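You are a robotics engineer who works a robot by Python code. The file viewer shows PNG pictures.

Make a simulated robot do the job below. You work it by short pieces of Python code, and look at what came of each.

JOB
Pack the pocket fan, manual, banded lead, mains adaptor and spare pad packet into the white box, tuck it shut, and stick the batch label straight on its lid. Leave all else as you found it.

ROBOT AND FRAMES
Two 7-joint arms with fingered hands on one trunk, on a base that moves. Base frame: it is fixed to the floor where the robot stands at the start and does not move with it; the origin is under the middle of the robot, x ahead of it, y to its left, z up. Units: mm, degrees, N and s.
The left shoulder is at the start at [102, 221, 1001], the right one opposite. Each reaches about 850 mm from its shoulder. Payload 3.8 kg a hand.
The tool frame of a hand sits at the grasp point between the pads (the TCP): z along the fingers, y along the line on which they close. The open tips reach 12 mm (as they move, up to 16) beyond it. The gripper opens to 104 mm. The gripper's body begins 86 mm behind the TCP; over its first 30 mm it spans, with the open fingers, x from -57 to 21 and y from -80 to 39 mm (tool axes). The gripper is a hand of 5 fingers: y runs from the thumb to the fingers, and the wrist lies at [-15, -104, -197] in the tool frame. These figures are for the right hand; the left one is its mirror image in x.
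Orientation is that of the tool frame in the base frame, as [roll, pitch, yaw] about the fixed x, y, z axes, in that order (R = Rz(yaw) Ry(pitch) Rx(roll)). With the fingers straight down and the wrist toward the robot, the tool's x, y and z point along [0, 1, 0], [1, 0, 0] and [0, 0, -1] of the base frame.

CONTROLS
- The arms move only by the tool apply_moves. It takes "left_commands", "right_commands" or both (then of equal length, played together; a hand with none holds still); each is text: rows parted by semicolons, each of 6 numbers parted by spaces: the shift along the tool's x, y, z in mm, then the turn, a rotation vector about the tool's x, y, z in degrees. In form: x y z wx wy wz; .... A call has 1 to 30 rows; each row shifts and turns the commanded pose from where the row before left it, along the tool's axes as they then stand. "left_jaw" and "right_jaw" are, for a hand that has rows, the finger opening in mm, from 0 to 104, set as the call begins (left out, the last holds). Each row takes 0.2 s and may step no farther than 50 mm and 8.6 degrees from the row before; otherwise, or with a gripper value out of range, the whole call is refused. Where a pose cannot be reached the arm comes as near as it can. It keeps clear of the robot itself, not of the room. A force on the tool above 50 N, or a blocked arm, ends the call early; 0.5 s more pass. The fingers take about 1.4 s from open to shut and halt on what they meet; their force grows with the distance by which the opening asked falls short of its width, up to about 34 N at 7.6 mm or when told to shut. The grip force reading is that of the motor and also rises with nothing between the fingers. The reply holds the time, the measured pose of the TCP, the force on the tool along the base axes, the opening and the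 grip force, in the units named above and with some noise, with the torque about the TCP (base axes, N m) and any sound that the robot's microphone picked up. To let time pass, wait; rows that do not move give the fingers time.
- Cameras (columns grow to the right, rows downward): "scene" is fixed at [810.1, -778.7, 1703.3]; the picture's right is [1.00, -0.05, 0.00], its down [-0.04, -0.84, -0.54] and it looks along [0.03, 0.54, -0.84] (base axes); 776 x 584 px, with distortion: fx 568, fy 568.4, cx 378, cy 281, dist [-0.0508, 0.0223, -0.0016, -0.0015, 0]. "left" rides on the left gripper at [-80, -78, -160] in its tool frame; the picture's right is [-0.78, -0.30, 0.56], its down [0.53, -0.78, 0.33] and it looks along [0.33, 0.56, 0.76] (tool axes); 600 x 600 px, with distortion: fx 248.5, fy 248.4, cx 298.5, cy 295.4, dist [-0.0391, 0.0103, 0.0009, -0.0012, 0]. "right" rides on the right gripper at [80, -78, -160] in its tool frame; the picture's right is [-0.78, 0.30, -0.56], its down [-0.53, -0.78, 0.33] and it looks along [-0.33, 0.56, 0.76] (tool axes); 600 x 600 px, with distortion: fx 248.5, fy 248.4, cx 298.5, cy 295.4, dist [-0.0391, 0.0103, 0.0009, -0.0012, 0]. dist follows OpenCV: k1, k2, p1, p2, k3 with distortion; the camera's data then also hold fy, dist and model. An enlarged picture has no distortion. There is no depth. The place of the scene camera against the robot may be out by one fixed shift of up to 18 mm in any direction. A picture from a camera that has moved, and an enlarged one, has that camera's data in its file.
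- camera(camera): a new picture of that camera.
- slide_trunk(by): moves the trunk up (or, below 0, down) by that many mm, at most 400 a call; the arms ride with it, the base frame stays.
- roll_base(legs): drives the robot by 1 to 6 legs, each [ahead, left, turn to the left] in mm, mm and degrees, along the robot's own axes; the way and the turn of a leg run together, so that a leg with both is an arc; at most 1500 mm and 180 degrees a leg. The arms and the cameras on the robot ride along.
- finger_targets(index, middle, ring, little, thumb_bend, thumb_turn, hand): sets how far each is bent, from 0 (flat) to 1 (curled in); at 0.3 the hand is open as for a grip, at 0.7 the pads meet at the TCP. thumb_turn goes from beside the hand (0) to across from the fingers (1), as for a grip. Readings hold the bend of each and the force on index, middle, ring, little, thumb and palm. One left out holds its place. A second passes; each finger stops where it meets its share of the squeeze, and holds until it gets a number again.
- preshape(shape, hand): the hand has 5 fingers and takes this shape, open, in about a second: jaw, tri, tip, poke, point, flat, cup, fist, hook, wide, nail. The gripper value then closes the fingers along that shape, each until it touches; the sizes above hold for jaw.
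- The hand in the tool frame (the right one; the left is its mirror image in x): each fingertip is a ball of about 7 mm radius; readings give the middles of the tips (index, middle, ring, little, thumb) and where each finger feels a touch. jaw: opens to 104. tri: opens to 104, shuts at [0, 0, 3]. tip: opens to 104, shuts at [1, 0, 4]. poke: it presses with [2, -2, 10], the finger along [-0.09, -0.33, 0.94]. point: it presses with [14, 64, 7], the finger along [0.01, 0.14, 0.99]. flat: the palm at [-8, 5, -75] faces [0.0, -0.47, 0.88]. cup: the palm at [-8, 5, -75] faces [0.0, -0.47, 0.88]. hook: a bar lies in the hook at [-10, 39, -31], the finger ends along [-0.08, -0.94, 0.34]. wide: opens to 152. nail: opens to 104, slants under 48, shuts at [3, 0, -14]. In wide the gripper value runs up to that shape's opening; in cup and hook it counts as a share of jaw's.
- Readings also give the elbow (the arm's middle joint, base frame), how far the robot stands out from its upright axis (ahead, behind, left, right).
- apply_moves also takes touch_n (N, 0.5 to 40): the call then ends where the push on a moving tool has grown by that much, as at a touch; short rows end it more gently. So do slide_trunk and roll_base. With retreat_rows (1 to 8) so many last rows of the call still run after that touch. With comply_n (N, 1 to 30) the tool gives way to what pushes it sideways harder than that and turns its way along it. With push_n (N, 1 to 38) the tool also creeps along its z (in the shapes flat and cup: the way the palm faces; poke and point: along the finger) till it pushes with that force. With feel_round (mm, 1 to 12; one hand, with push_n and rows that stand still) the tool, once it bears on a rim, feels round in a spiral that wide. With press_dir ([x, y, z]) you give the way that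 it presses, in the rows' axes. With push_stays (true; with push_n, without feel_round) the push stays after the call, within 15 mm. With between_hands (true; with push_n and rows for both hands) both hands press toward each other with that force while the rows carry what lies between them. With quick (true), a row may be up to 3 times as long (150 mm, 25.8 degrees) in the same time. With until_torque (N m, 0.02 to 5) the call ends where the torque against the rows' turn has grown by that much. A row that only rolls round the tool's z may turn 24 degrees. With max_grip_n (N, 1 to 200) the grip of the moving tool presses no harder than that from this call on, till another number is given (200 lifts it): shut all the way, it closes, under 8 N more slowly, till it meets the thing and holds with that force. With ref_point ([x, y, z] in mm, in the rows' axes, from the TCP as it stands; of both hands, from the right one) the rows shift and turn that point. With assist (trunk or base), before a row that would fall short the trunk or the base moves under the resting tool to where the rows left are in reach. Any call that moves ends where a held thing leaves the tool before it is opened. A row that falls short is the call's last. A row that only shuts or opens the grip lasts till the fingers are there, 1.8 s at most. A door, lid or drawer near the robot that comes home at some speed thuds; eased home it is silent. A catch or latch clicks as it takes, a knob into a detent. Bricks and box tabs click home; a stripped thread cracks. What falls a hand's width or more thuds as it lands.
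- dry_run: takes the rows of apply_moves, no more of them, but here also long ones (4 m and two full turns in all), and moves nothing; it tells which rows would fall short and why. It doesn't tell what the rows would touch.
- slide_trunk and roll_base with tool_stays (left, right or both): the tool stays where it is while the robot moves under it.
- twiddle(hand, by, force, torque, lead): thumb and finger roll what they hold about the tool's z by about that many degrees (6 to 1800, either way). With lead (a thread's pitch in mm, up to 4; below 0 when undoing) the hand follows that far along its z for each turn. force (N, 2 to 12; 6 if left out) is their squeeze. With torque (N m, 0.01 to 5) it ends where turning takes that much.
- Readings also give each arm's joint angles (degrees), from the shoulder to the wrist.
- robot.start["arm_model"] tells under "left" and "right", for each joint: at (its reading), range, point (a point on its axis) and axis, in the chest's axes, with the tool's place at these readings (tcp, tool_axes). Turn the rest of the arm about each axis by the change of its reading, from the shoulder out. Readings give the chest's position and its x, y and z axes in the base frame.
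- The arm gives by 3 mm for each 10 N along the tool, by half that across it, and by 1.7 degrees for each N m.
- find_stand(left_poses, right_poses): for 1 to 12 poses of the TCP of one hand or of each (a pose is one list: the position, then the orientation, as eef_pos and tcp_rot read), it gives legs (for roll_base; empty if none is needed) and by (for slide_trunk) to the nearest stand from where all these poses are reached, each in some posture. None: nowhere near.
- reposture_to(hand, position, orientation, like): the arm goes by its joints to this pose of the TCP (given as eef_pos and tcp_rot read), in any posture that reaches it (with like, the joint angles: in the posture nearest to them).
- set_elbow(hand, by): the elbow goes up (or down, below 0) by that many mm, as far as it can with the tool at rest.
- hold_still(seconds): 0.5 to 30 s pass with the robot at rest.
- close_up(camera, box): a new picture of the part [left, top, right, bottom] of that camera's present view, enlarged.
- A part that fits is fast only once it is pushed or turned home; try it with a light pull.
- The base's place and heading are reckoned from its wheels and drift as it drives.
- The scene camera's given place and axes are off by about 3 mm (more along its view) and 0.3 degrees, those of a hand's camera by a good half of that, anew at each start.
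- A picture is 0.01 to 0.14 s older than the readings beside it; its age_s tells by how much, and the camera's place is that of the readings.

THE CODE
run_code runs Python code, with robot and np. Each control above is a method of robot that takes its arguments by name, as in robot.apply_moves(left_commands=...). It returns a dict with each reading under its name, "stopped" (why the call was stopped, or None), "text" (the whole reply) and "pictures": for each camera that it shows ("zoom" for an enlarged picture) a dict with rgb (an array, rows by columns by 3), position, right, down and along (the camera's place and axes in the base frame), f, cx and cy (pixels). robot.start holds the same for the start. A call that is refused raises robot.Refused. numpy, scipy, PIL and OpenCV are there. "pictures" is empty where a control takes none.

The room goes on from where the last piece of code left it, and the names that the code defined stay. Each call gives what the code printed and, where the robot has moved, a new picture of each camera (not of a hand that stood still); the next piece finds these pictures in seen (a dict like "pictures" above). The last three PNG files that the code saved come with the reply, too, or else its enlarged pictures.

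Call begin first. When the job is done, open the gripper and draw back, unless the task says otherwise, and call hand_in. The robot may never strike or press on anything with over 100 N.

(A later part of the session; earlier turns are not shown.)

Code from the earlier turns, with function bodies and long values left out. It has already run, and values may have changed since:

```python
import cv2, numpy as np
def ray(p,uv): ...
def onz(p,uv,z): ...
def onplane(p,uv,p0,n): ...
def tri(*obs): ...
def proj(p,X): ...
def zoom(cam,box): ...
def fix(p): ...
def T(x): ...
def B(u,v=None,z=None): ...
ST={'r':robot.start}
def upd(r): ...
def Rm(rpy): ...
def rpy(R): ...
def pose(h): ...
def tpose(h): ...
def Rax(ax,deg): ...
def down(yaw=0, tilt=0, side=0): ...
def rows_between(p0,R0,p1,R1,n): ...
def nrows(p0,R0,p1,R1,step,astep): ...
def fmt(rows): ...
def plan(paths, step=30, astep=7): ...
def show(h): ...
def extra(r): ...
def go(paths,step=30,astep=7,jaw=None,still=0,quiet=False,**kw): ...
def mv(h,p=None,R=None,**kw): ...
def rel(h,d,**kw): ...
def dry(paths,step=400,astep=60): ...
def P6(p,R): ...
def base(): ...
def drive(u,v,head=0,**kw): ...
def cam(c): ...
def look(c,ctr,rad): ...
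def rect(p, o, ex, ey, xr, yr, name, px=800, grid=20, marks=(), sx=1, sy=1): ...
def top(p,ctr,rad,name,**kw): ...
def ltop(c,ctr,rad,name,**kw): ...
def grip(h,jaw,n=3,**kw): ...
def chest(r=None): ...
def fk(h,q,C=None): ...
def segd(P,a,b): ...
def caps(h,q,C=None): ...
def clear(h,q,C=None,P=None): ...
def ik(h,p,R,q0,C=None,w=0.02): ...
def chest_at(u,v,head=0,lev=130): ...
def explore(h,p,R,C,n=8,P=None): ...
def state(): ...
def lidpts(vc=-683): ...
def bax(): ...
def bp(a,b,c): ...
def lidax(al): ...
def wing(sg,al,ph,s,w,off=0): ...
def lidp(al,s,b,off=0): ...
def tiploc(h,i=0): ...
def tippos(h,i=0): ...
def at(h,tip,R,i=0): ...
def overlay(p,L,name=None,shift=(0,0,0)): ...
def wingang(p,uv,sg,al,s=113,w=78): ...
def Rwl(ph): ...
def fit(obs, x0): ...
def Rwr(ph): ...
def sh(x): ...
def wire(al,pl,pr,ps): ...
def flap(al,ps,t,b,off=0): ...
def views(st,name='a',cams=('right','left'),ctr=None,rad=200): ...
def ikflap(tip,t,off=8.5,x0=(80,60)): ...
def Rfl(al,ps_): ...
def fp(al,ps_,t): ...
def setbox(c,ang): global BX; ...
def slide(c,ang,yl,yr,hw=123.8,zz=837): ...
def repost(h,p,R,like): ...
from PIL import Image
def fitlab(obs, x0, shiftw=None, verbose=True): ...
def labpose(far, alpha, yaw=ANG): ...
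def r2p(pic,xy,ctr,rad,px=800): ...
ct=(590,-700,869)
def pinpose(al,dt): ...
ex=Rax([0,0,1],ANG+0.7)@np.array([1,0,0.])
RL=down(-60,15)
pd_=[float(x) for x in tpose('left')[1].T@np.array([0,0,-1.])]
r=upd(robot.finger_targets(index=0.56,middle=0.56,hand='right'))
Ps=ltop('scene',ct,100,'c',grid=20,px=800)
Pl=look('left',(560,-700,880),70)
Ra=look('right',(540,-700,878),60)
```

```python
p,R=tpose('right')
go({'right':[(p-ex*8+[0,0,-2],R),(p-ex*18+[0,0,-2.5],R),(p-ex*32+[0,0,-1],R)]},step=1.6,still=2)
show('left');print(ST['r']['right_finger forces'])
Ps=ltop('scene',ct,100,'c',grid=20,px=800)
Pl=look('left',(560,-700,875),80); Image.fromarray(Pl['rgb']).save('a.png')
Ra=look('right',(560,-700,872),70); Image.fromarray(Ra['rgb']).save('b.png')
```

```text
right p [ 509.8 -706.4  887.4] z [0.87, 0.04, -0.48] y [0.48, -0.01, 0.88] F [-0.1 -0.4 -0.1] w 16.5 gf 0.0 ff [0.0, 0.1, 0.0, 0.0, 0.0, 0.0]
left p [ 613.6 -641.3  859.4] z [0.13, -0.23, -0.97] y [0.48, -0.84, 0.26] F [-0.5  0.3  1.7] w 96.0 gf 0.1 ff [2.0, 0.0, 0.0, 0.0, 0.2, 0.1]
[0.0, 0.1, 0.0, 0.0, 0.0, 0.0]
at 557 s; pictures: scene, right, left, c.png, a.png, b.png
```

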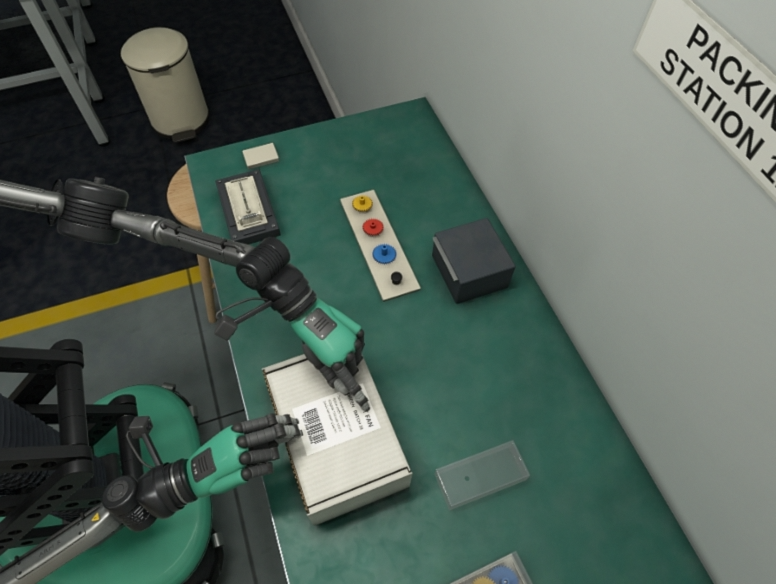

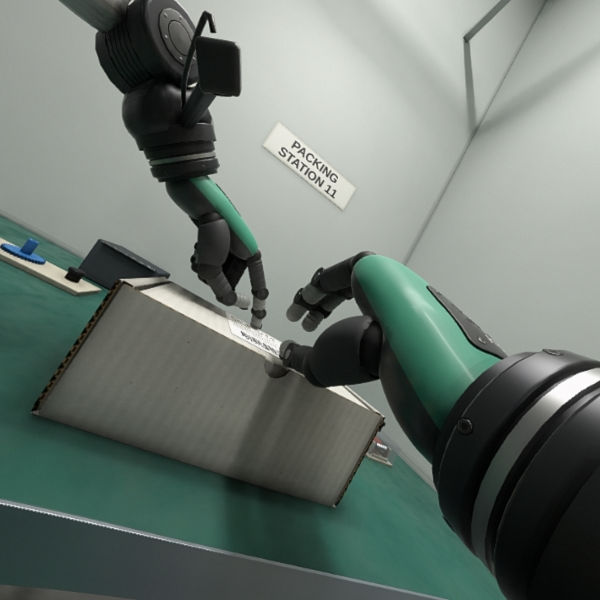

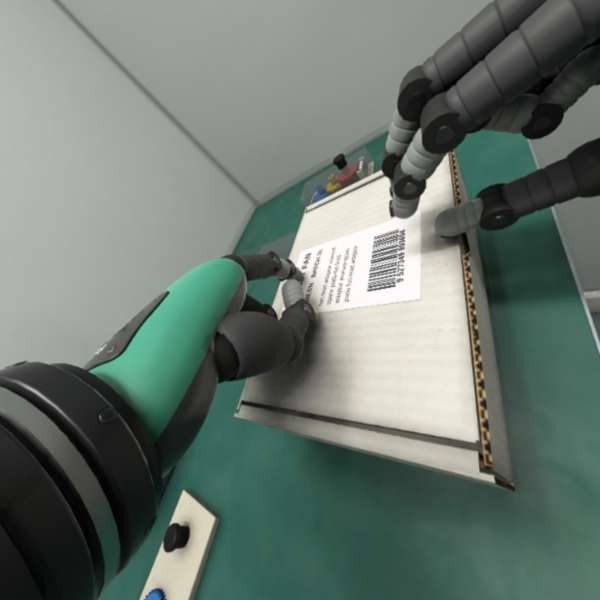

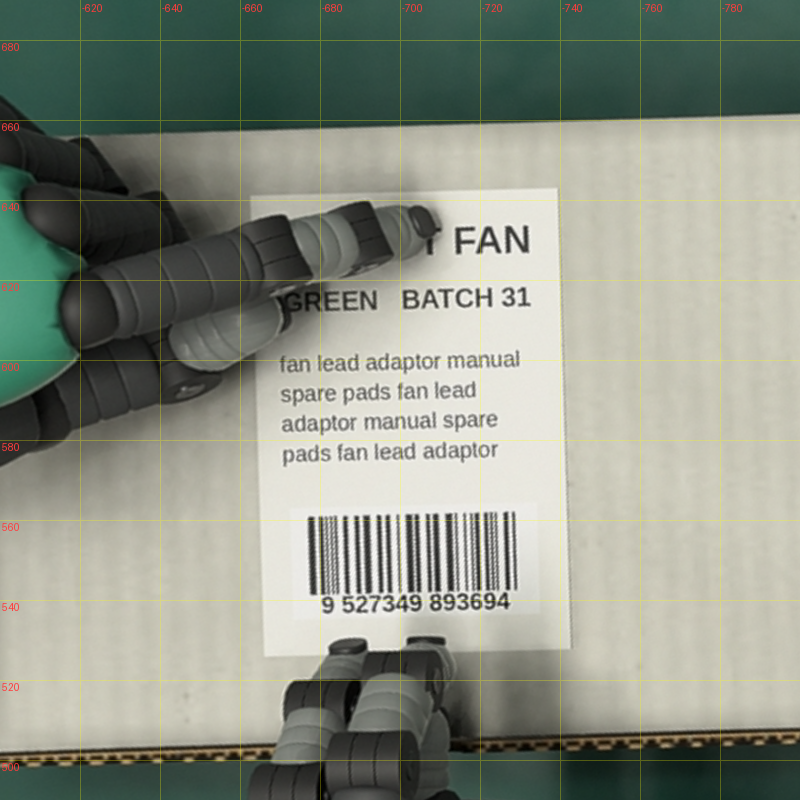

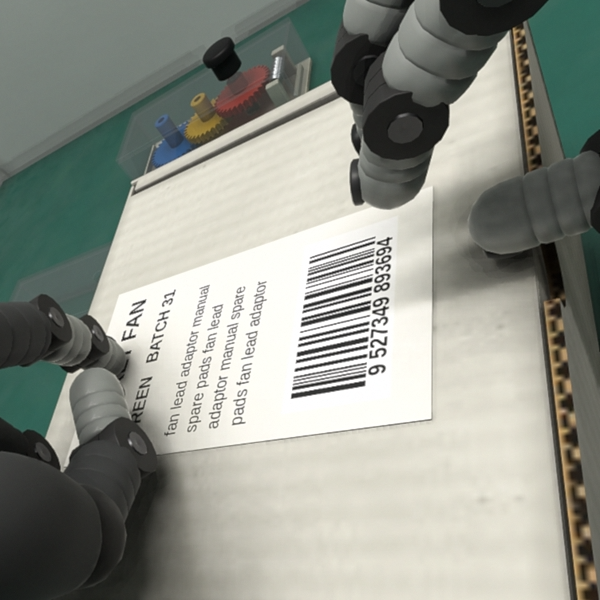

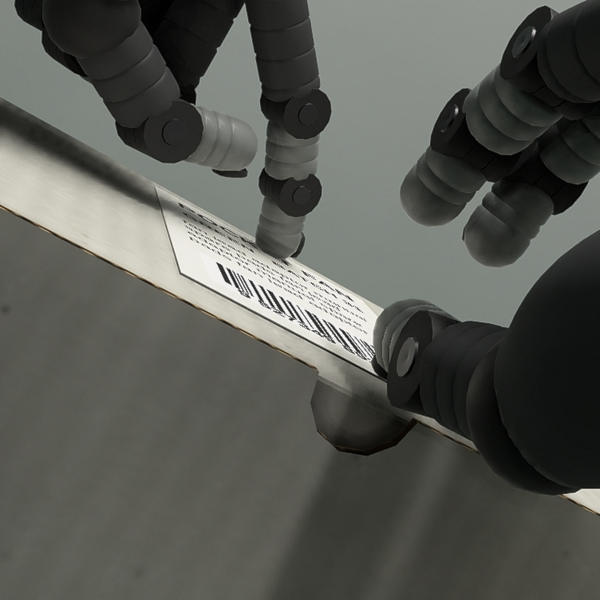

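```python
p,R=tpose('right')
go({'right':[(p-ex*15+[0,0,15],R),((470,-740,950),down(2,58))]},step=10,astep=3)
def press(n,rows=6):
    pd_=[float(x) for x in tpose('left')[1].T@np.array([0,0,-1.])]
    r=upd(robot.apply_moves(left_commands=fmt([np.zeros(6)]*rows),push_n=n,press_dir=pd_));extra(r)
    print(' press',n,'tip',tippos('left').round(1),'F',r['left_contact_force'],r['left_mean force'],r['left_finger forces'],r['stopped']);return r
r=press(7,10)
print(r['text'][-400:])
Ps=ltop('scene',(583,-702,869),140,'c',grid=20,px=840)
Ra=look('right',(560,-700,860),140); Image.fromarray(Ra['rgb']).save('b.png')
```

```text
right p [ 470.9 -739.4  950.4] z [0.85, 0.03, -0.53] y [0.53, 0.02, 0.85] F [-0.8 -0.1  0.6] w 16.5 gf 0.0 ff [0.0, 0.0, 0.0, 0.1, 0.0, 0.1]
 press 7 tip [ 629.6 -701.1  874.6] F [-0.7, 1.3, 6.1] [-0.34, 0.88, 5.45] [6.2, 0.0, 0.1, 0.1, 0.0, 0.1] None
 36.0, 8.3, 140.8, -58.7, -19.9, 89.3]
right_elbow: [189.2, -853.4, 962.7]
left joints allow a turn about the tool's z of: [40.0, -80.0]
trunk travel left (down, up): [-233.0, 223.0]
robot x, y, heading: [164.3, -443.1, 16.3]
stands out: [641.0, 379.0, 336.0, 472.0]
chest position: [171.1, -445.3, 1160.6]
chest axes: [[0.9522, 0.2761, -0.1308], [-0.2785, 0.9604, -0.0004], [0.1255, 0.0368, 0.9914]]
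at 562 s; pictures: scene, right, left, c.png, b.png
```

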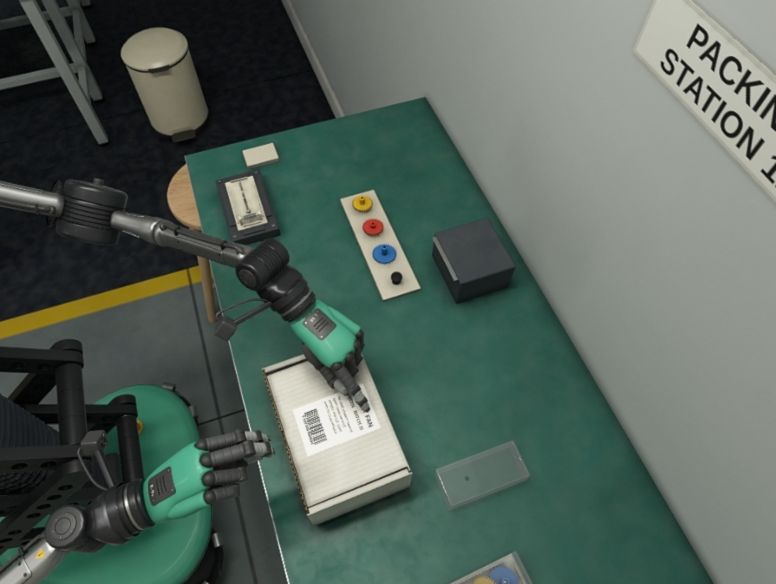

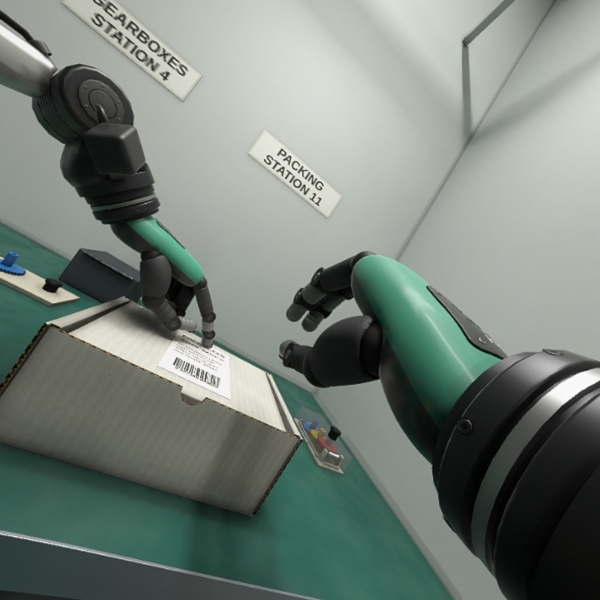

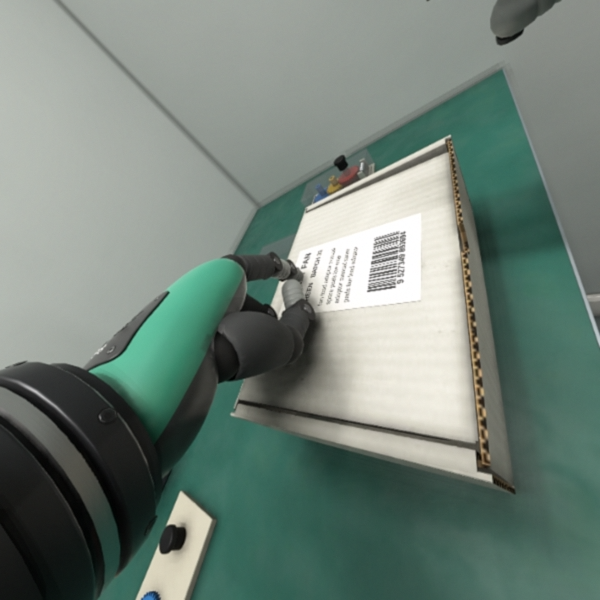

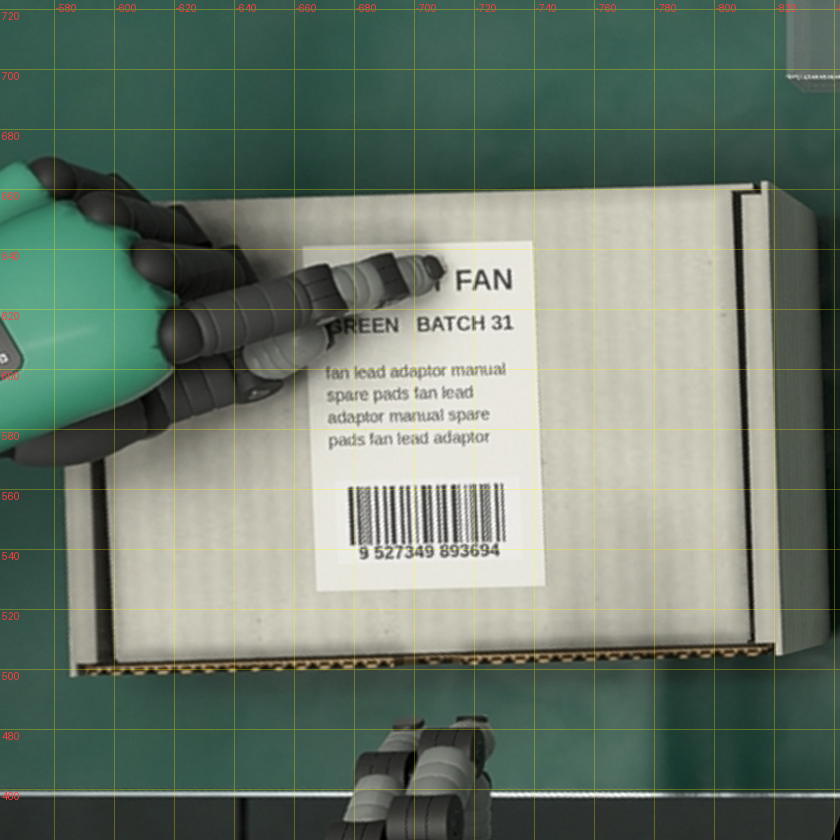

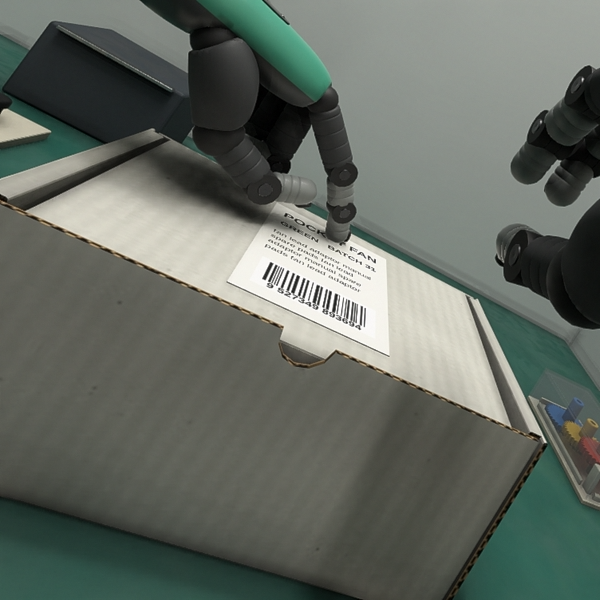

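```python
LABC=np.array([583,-701.5,0.]);ex=Rax([0,0,1],1.5)@np.array([1,0,0.]);ey=Rax([0,0,1],1.5)@np.array([0,1,0.])
def dab(a,b,n=6.5,rows=12):
    t=tippos('left');q=LABC+ex*a+ey*b
    go({'left':[at('left',(t[0],t[1],888),RL),at('left',(q[0],q[1],888),RL),at('left',(q[0],q[1],879),RL)]},step=8,quiet=True)
    return press(n,rows)
for a,b in ((15,0),(0,0),(-22,0),(-46,0)):
    dab(a,b)
Ps=ltop('scene',(583,-702,869),140,'c',grid=20,px=840)
Ra=look('right',(560,-700,860),140); Image.fromarray(Ra['rgb']).save('b.png')
```

```text
press 6.5 tip [ 598.4 -703.2  872.4] F [0.3, 0.5, 7.1] [-0.06, 0.45, 5.43] [6.9, 0.1, 0.0, 0.1, 0.1, 0.0] None
 press 6.5 tip [ 583.6 -701.   874.3] F [0.0, -0.9, 6.1] [-0.72, 0.77, 4.93] [5.7, 0.1, 0.1, 0.1, 0.0, 0.0] None
 press 6.5 tip [ 562.2 -700.7  870.6] F [0.1, 0.4, 7.2] [-0.5, 0.84, 4.93] [6.8, 0.0, 0.1, 0.0, 0.0, 0.0] None
 press 6.5 tip [ 536.5 -703.2  871.5] F [-1.1, 1.3, 7.0] [-0.53, 1.06, 4.7] [6.9, 0.0, 0.0, 0.0, 0.0, 0.0] None
at 580 s; pictures: scene, left, c.png, b.png
```

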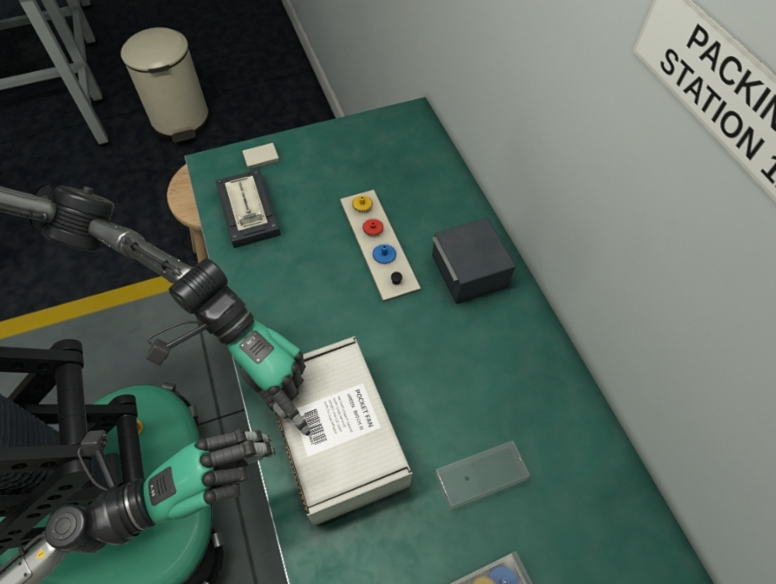

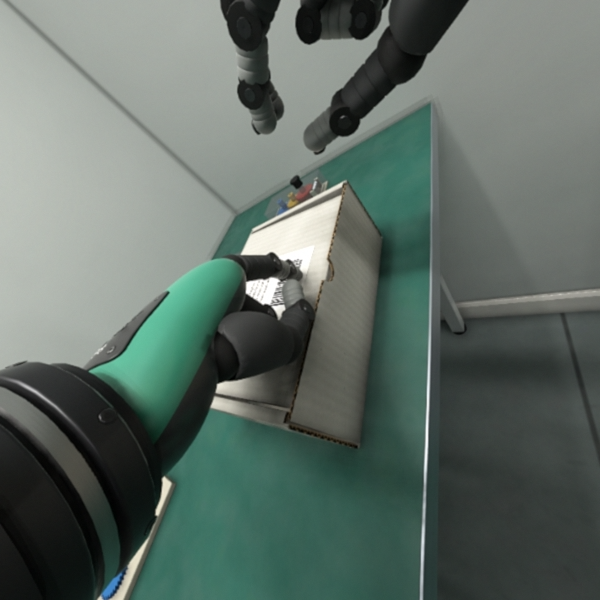

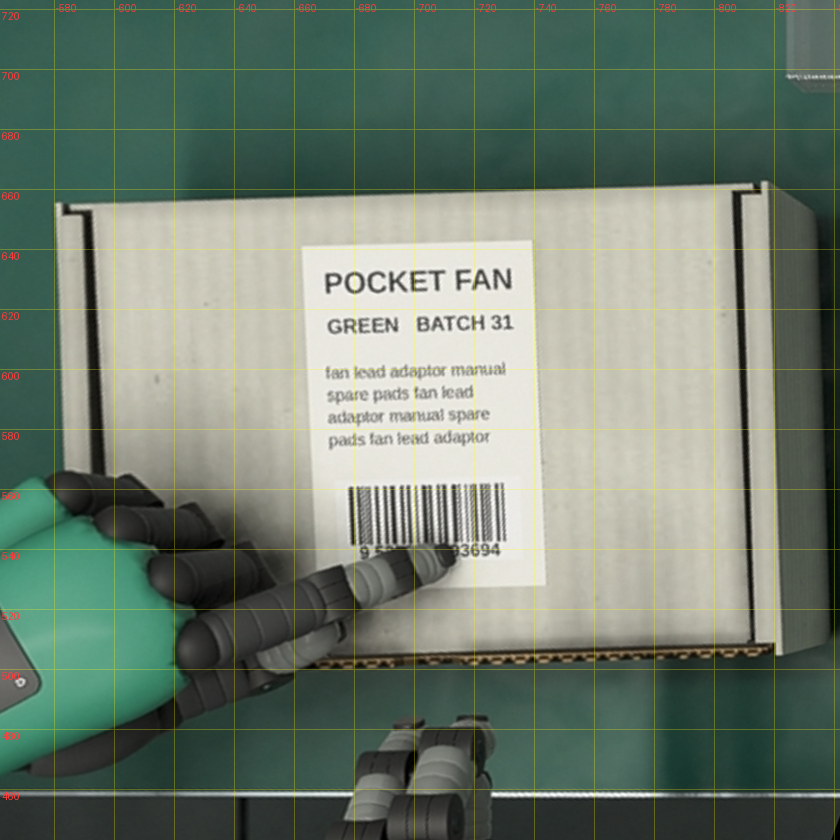

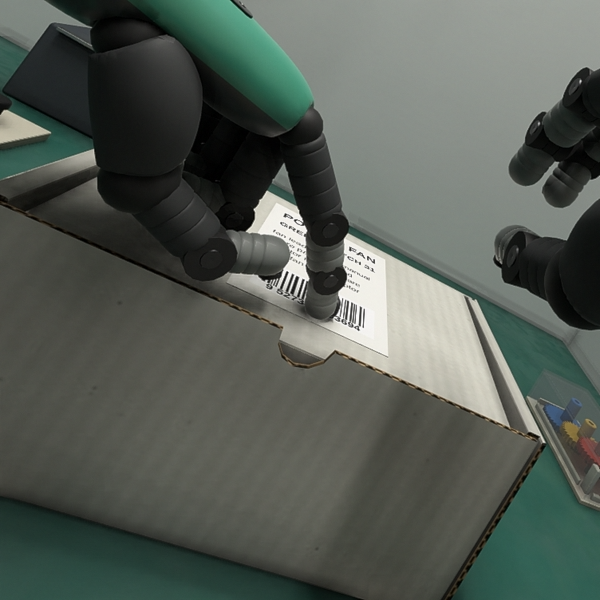

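```python
t=tippos('left')
go({'left':[at('left',(t[0],t[1],890),RL)]},step=6,quiet=True)
RL=down(-60,8)
go({'left':[at('left',(t[0],t[1],890),RL)]},step=6,astep=3)
for a,b in ((-47,27),(-47,-27),(0,-27),(47,-27),(47,27),(0,27)):
    dab(a,b,n=6.5,rows=11)
t=tippos('left')
go({'left':[at('left',(t[0],t[1],895),RL)]},step=5)
state()
Ps=ltop('scene',(583,-702,869),140,'c',grid=20,px=840)
Ra=look('right',(560,-700,860),140); Image.fromarray(Ra['rgb']).save('b.png')
```

```text
left p [ 518.7 -643.5  880.9] z [0.07, -0.12, -0.99] y [0.5, -0.86, 0.14] F [-0.2 -0.7  0.3] w 95.8 gf 0.1 ff [0.1, 0.0, 0.1, 0.1, 0.1, 0.0]
 press 6.5 tip [ 534.4 -677.   869.2] F [-1.2, 2.2, 6.2] [-1.02, 1.08, 3.63] [6.4, 0.1, 0.0, 0.1, 0.0, 0.1] None
 press 6.5 tip [ 537.5 -731.8  871.6] F [-0.2, 0.6, 7.3] [-0.5, 1.0, 4.58] [7.1, 0.0, 0.0, 0.0, 0.1, 0.1] None
 press 6.5 tip [ 582.2 -728.1  873.1] F [-0.5, 0.4, 6.0] [-1.11, 1.36, 5.48] [6.4, 0.1, 0.0, 0.0, 0.0, 0.0] None
 press 6.5 tip [ 633.4 -725.8  873.3] F [-0.3, 0.8, 5.7] [-0.64, 0.48, 5.65] [6.7, 0.0, 0.0, 0.1, 0.0, 0.0] None
 press 6.5 tip [ 627.5 -673.1  875.2] F [-1.7, 0.6, 5.1] [-0.67, 1.12, 4.9] [5.9, 0.1, 0.1, 0.0, 0.0, 0.0] None
 press 6.5 tip [ 582.1 -676.2  871.8] F [1.4, -0.6, 7.4] [0.09, 0.47, 5.1] [6.8, 0.0, 0.1, 0.0, 0.1, 0.0] None
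left p [ 563.5 -615.4  884.1] z [0.06, -0.1, -0.99] y [0.49, -0.86, 0.12] F [ 0.8 -0.1 -0.2] w 0.0 gf 0.2 ff [0.0, 0.1, 0.0, 0.0, 0.0, 0.0]
base (array([  29.2, -471.7]), -0.5) trunk [-232.0, 224.0] out [597.0, 379.0, 336.0, 472.0]
  left [71.9, 13.7, -71.6, 82.5, 60.7, -53.7, 4.1] elbow [ 341.6 -219.  1035.3] {'upper': 378, 'fore': 174, 'wrist': 60, 'cam': 146, 'stalk': 153, 'wallR': 483, 'table': 147}
  right [-34.2, 36.1, 8.4, 141.0, -58.6, -20.0, 89.2] elbow [ -63.5 -870.3  959.6] {'upper': 461, 'fore': 232, 'wrist': 124, 'cam': 207, 'stalk': 218, 'wallR': 189, 'table': 126}
at 613 s; pictures: scene, left, c.png, b.png
```

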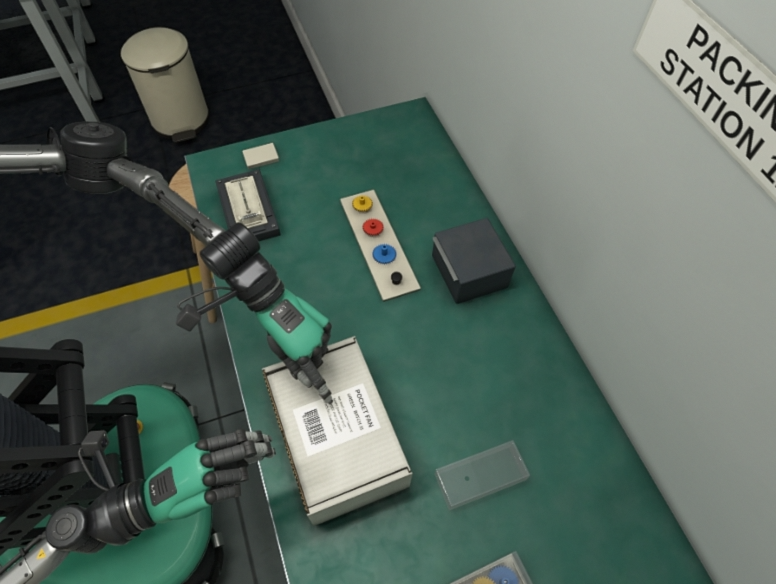

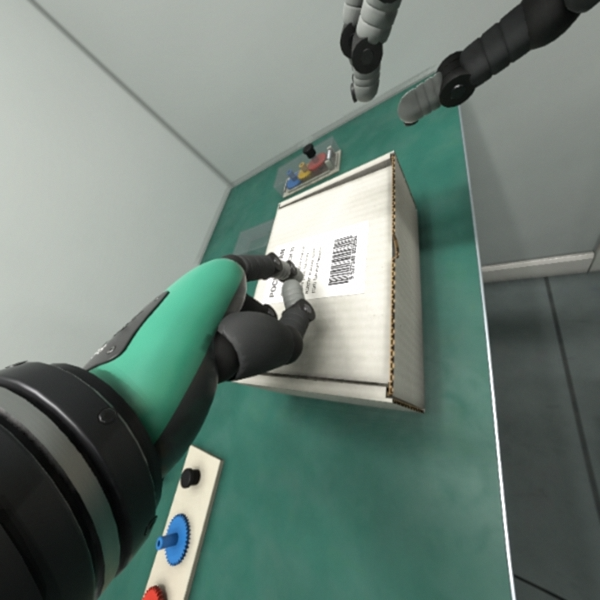

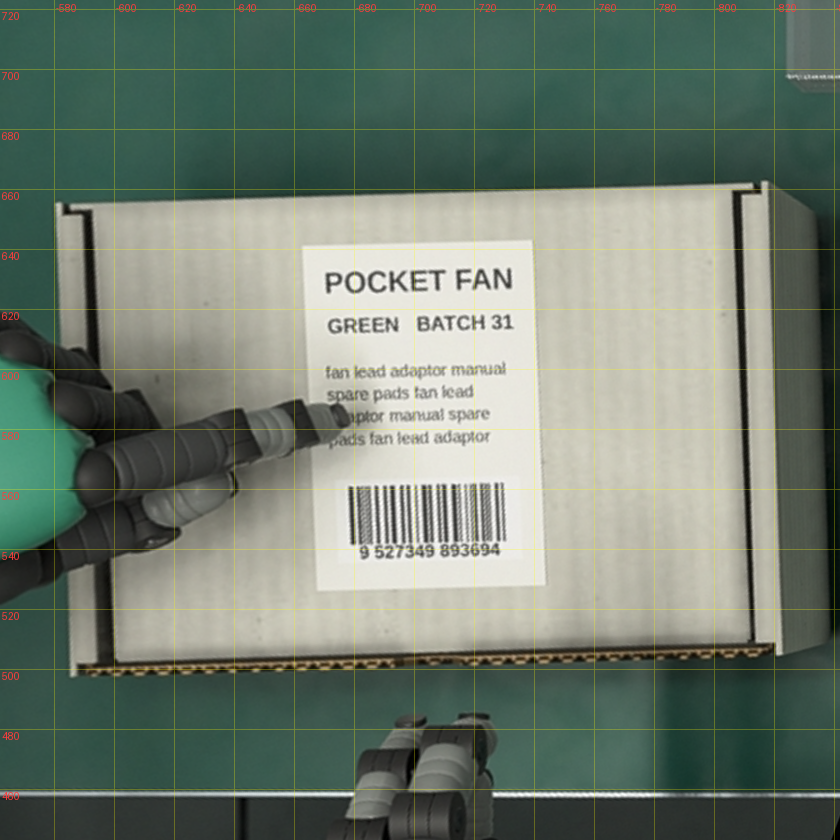

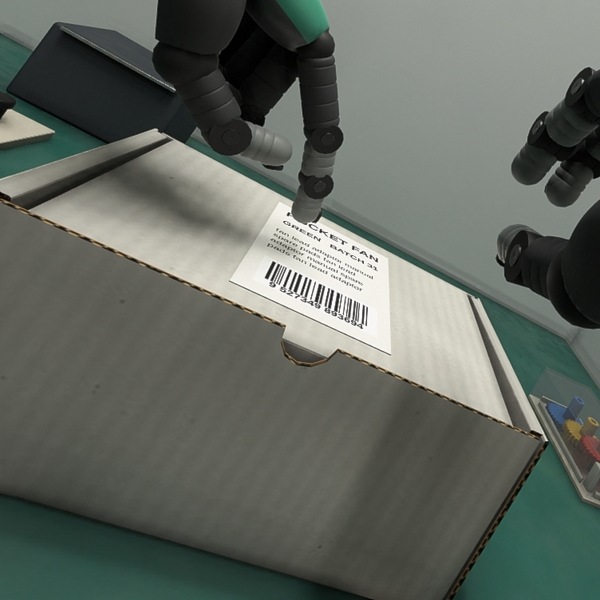

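```python
def labedges(name=None):
    P=look('scene',(583,-702,869),150)
    im=np.array(top(P,(583,-702,867),140,name,grid=0,px=1120)).astype(float)  # 4 px/mm
    g=im[...,2]
    out={}
    # label's right edge and far edge, lid's back edge by steepest gradient
    def edge_cols(rows,c0,c1,sg):
        pts=[]
        for y in rows:
            pr=g[y-3:y+4,c0:c1].mean(0);d=np.gradient(cv2.GaussianBlur(pr[None],(0,0),1.5)[0])*sg;i=int(d.argmax());pts.append((y,c0+i))
        return np.array(pts,float)
    def edge_rows(cols,r0,r1,sg):
        pts=[]
        for x in cols:
            pr=g[r0:r1,x-3:x+4].mean(1);d=np.gradient(cv2.GaussianBlur(pr[None],(0,0),1.5)[0])*sg;i=int(d.argmax());pts.append((x,r0+i))
        return np.array(pts,float)
    e=edge_cols(range(350,760,10),695,760,-1);k=np.polyfit(e[:,0],e[:,1],1);out['label right edge v,ang']=(round(-562-np.polyval(k,560)/4,2),round(np.degrees(np.arctan(k[0])),2))
    e=edge_rows(range(480,690,8),305,345,1);k=np.polyfit(e[:,0],e[:,1],1);out['label far edge u,ang']=(round(723-np.polyval(k,560)/4,2),round(-np.degrees(np.arctan(k[0])),2))
    e=edge_rows(range(480,950,10),225,290,1);k=np.polyfit(e[:,0],e[:,1],1);out['box back edge u,ang']=(round(723-np.polyval(k,560)/4,2),round(-np.degrees(np.arctan(k[0])),2))
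    print(out)
labedges()
q=LABC+ey*8
go({'left':[at('left',(q[0],q[1],888),RL),at('left',(q[0],q[1],877),RL)]},step=6,quiet=True)
press(1.6,8)
p,R=tpose('left');d=R.T@(-ey*2.0)
pd_=[float(x) for x in R.T@np.array([0,0,-1.])]
r=upd(robot.apply_moves(left_commands=fmt([np.r_[d,0,0,0]]*7+[np.zeros(6)]*2),push_n=1.6,press_dir=pd_));extra(r)
print(tippos('left').round(1),r['left_contact_force'],r['left_mean force'],r['left_finger forces'])
t=tippos('left')
go({'left':[at('left',(t[0],t[1],900),RL),at('left',(t[0],-640,930),RL)]},step=8)
labedges('c')
```

```text
{'label right edge v,ang': (np.float64(-741.07), np.float64(2.21)), 'label far edge u,ang': (np.float64(642.5), np.float64(1.44)), 'box back edge u,ang': (np.float64(659.08), np.float64(1.73))}
 press 1.6 tip [ 583.5 -693.   874.5] F [0.0, -0.3, 1.9] [0.06, 0.0, 0.65] [1.2, 0.0, 0.0, 0.0, 0.0, 0.1] None
[ 583.7 -708.3  874.4] [-0.4, 0.4, 0.6] [0.02, 0.75, 1.0] [0.6, 0.1, 0.0, 0.0, 0.1, 0.0]
left p [ 564.2 -577.6  920.5] z [0.07, -0.12, -0.99] y [0.5, -0.86, 0.14] F [ 0.5 -0.5 -0.6] w 96.1 gf 0.1 ff [0.1, 0.0, 0.0, 0.0, 0.0, 0.0]
{'label right edge v,ang': (np.float64(-741.08), np.float64(2.22)), 'label far edge u,ang': (np.float64(642.5), np.float64(1.48)), 'box back edge u,ang': (np.float64(659.08), np.float64(1.74))}
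at 621 s; pictures: scene, left, c.png
```

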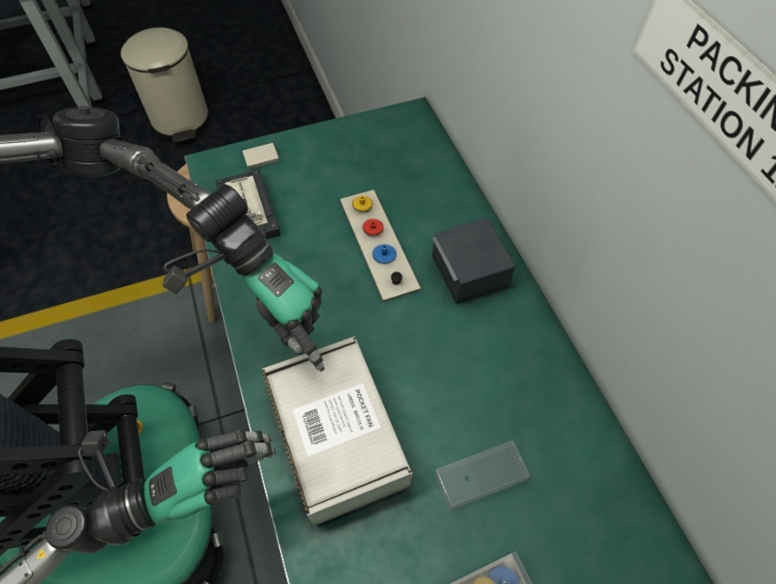

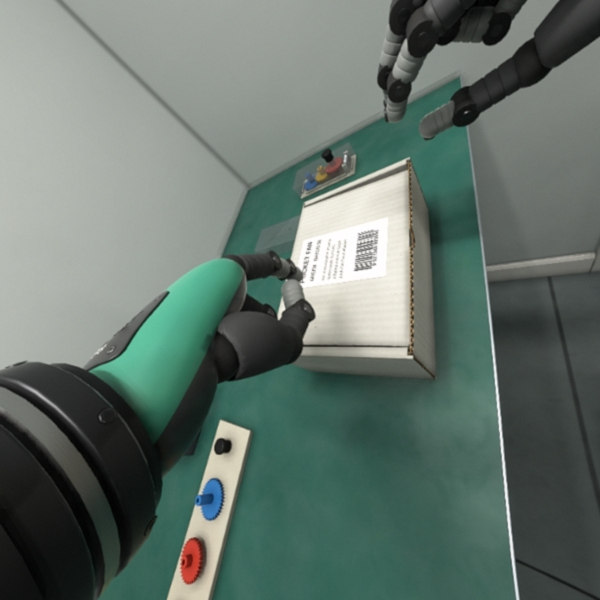

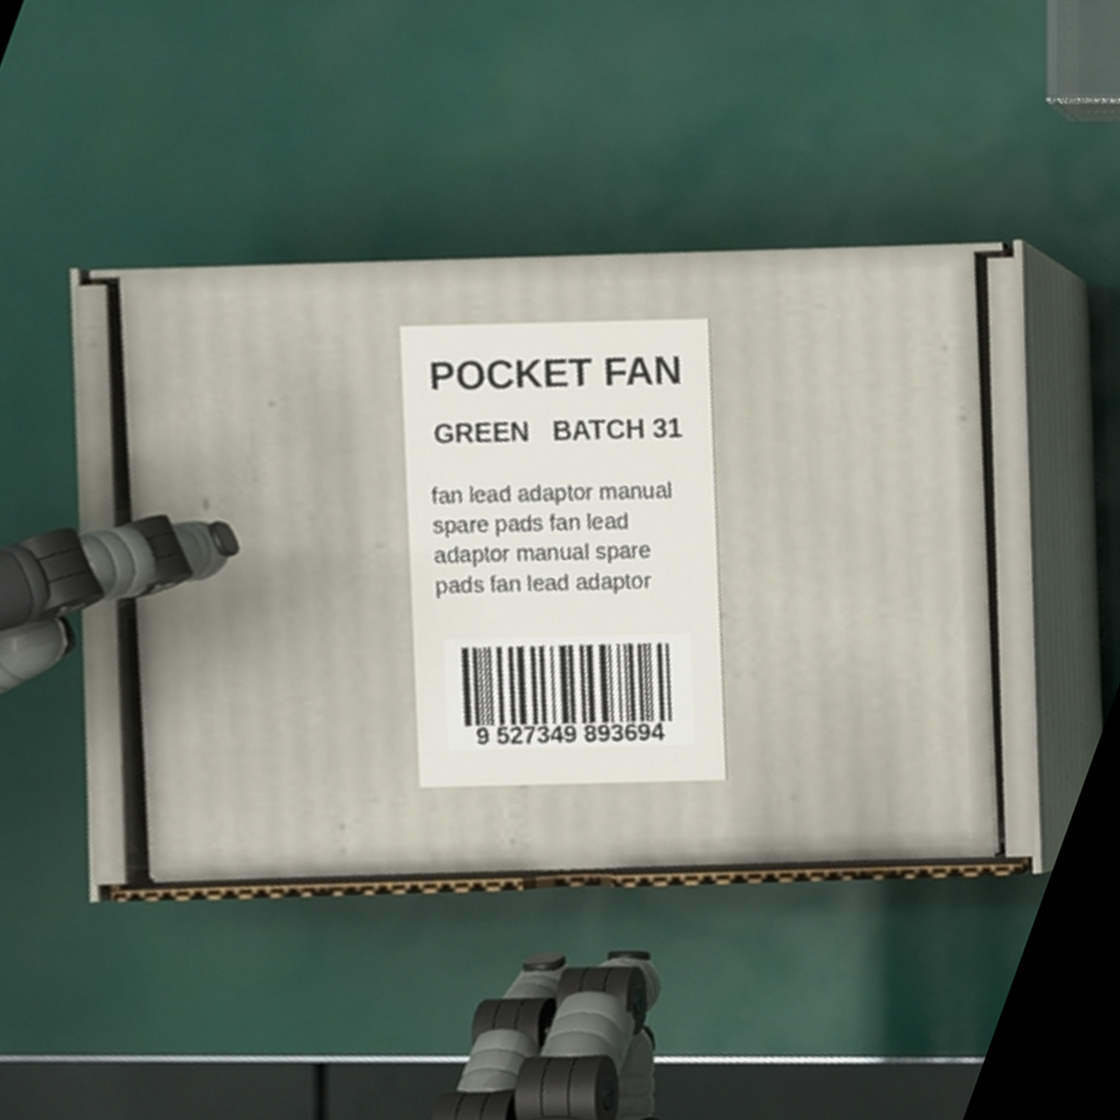

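```python
mv('left',(590,-520,990),down(-60,15),step=20)
r=upd(robot.hold_still(seconds=10));extra(r)
labedges('c')
Ra=look('right',(540,-700,850),150); Image.fromarray(Ra['rgb']).save('b.png')
La=look('left',(570,-690,850),150); Image.fromarray(La['rgb']).save('a.png')
state()
```

```text
left p [ 591.5 -520.5  989.9] z [0.12, -0.23, -0.97] y [0.49, -0.84, 0.26] F [-0.1  0.2  0.3] w 96.1 gf 0.1 ff [0.1, 0.0, 0.1, 0.1, 0.0, 0.0]
{'label right edge v,ang': (np.float64(-741.08), np.float64(2.22)), 'label far edge u,ang': (np.float64(642.5), np.float64(1.44)), 'box back edge u,ang': (np.float64(659.08), np.float64(1.74))}
base (array([  29.2, -471.7]), -0.5) trunk [-232.0, 224.0] out [618.0, 379.0, 421.0, 473.0]
  left [73.7, 29.6, -59.5, 93.7, 73.7, -56.2, -4.7] elbow [ 332.2 -140.  1059.6] {'upper': 461, 'fore': 307, 'wrist': 186, 'cam': 259, 'stalk': 272, 'wallR': 589, 'table': 224}
  right [-34.3, 36.2, 8.4, 141.0, -58.5, -20.0, 89.2] elbow [ -64.3 -872.8  961.9] {'upper': 461, 'fore': 232, 'wrist': 123, 'cam': 206, 'stalk': 218, 'wallR': 188, 'table': 126}
at 633 s; pictures: scene, left, c.png, b.png, a.png
```

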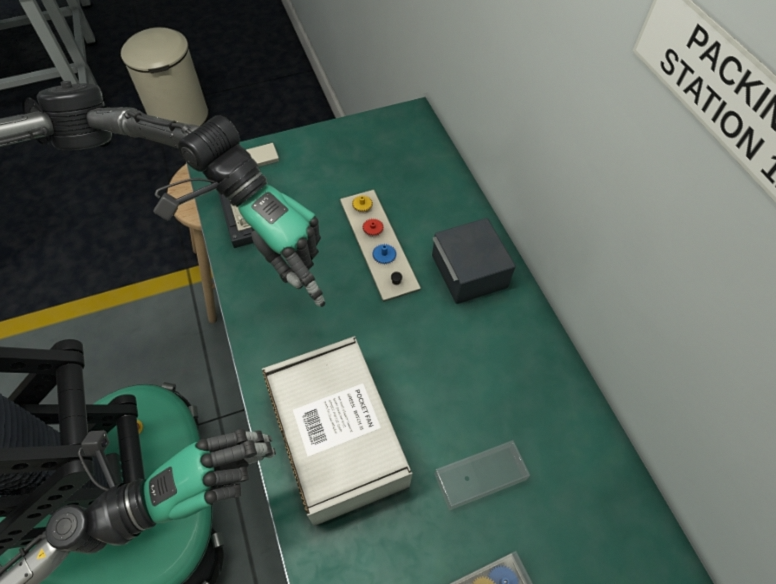

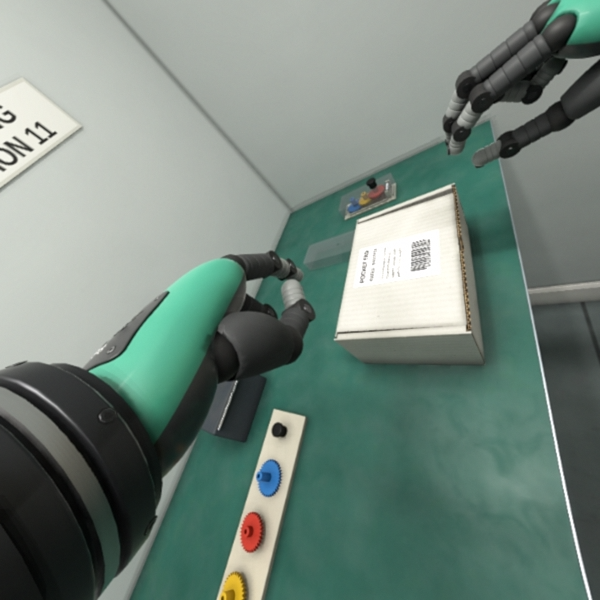

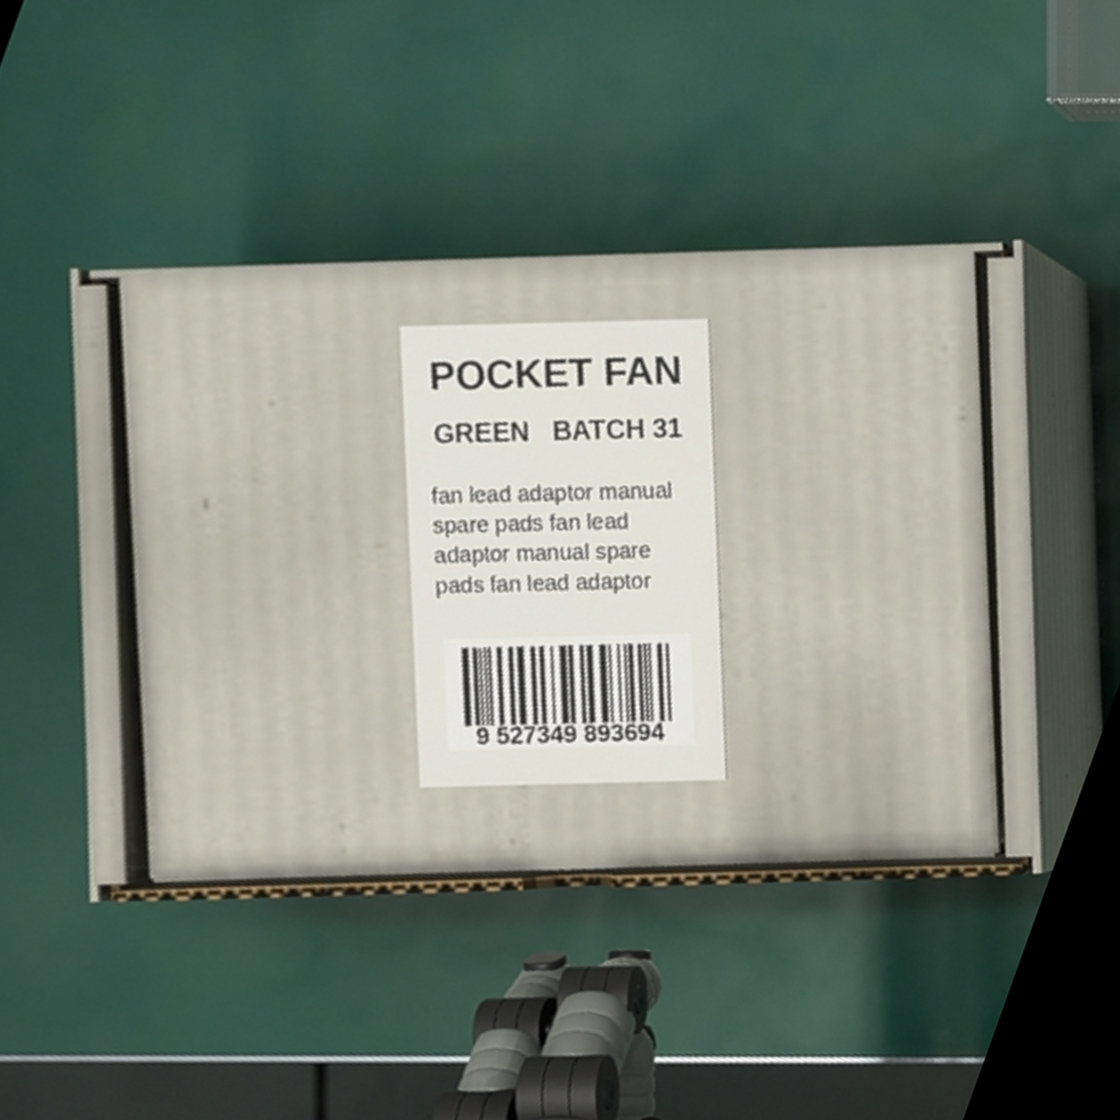

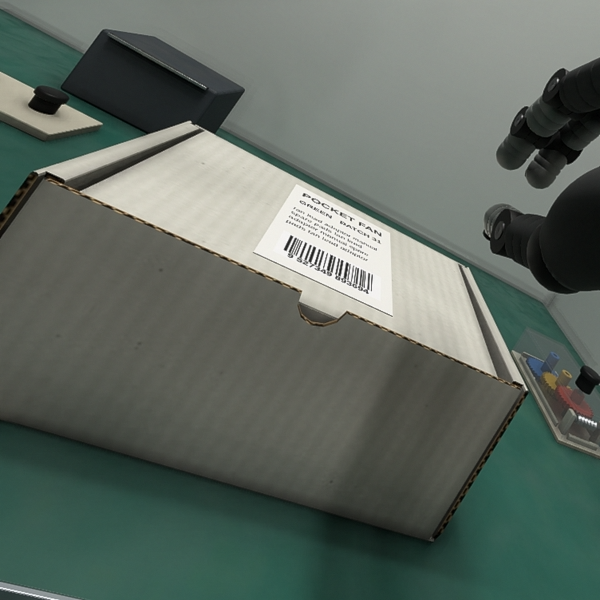

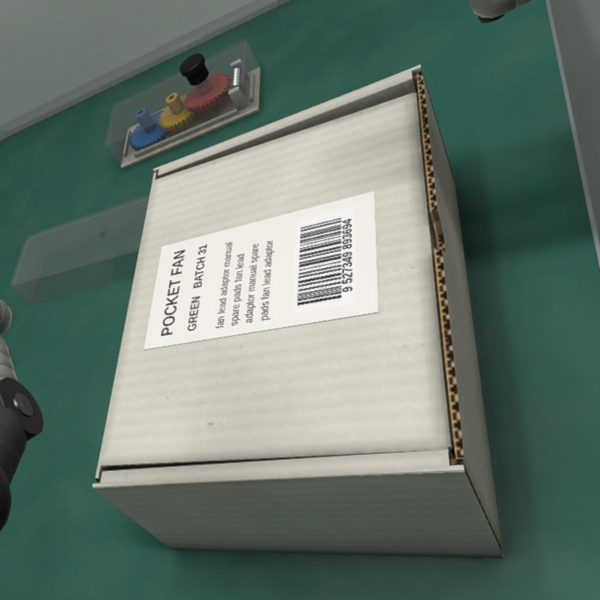

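```python
r=upd(robot.slide_trunk(by=100));extra(r);print(r['stopped'])
mv('left',(520,-380,1100),down(-40,30),step=25)
r=upd(robot.preshape(shape='jaw',hand='right'));extra(r)
r=upd(robot.preshape(shape='jaw',hand='left'));extra(r)
show('left');show('right');state()
s0=robot.start['pictures']['scene']['rgb'];s1=cam('scene')['rgb']
Image.fromarray(np.hstack([s0[:,130:680],s1[:,130:680]])).resize((1540,818)).save('a.png')
Image.fromarray(((s0.astype(int)+s1)//2).astype('u1')).resize((1164,876)).save('b.png')
labedges()
```

```text
None
left p [ 521.6 -380.9 1099.7] z [0.38, -0.33, -0.87] y [0.66, -0.56, 0.5] F [0.4 0.3 0.7] w 96.1 gf 0.0 ff [0.1, 0.0, 0.0, 0.0, 0.1, 0.1]
left p [ 521.7 -380.9 1099.6] z [0.38, -0.33, -0.87] y [0.66, -0.56, 0.5] F [-0.2  0.3  0.3] w 95.4 gf 0.1 ff [0.1, 0.0, 0.0, 0.0, 0.0, 0.1]
right p [ 469.8 -739.6 1051.6] z [0.85, 0.03, -0.53] y [0.53, 0.02, 0.85] F [-0.5  0.  -0.7] w 103.8 gf 0.0 ff [0.1, 0.0, 0.0, 0.0, 0.1, 0.0]
base (array([  29.2, -471.7]), -0.5) trunk [-332.0, 124.0] out [558.0, 379.0, 521.0, 399.0]
  left [29.1, 51.6, -26.3, 125.7, 54.1, -47.2, 10.4] elbow [ 164.5  -37.4 1101.9] {'upper': 610, 'fore': 457, 'wrist': 350, 'cam': 404, 'stalk': 417, 'wallR': 737, 'table': 264}
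  right [-30.2, 21.7, 8.1, 136.6, -21.2, -11.4, 43.4] elbow [ -74.7 -808.7 1019.2] {'upper': 529, 'fore': 283, 'wrist': 204, 'cam': 264, 'stalk': 277, 'wallR': 252, 'table': 181}
{'label right edge v,ang': (np.float64(-741.08), np.float64(2.19)), 'label far edge u,ang': (np.float64(642.51), np.float64(1.39)), 'box back edge u,ang': (np.float64(659.08), np.float64(1.74))}
at 638 s; pictures: scene, right, left, a.png, b.png
```

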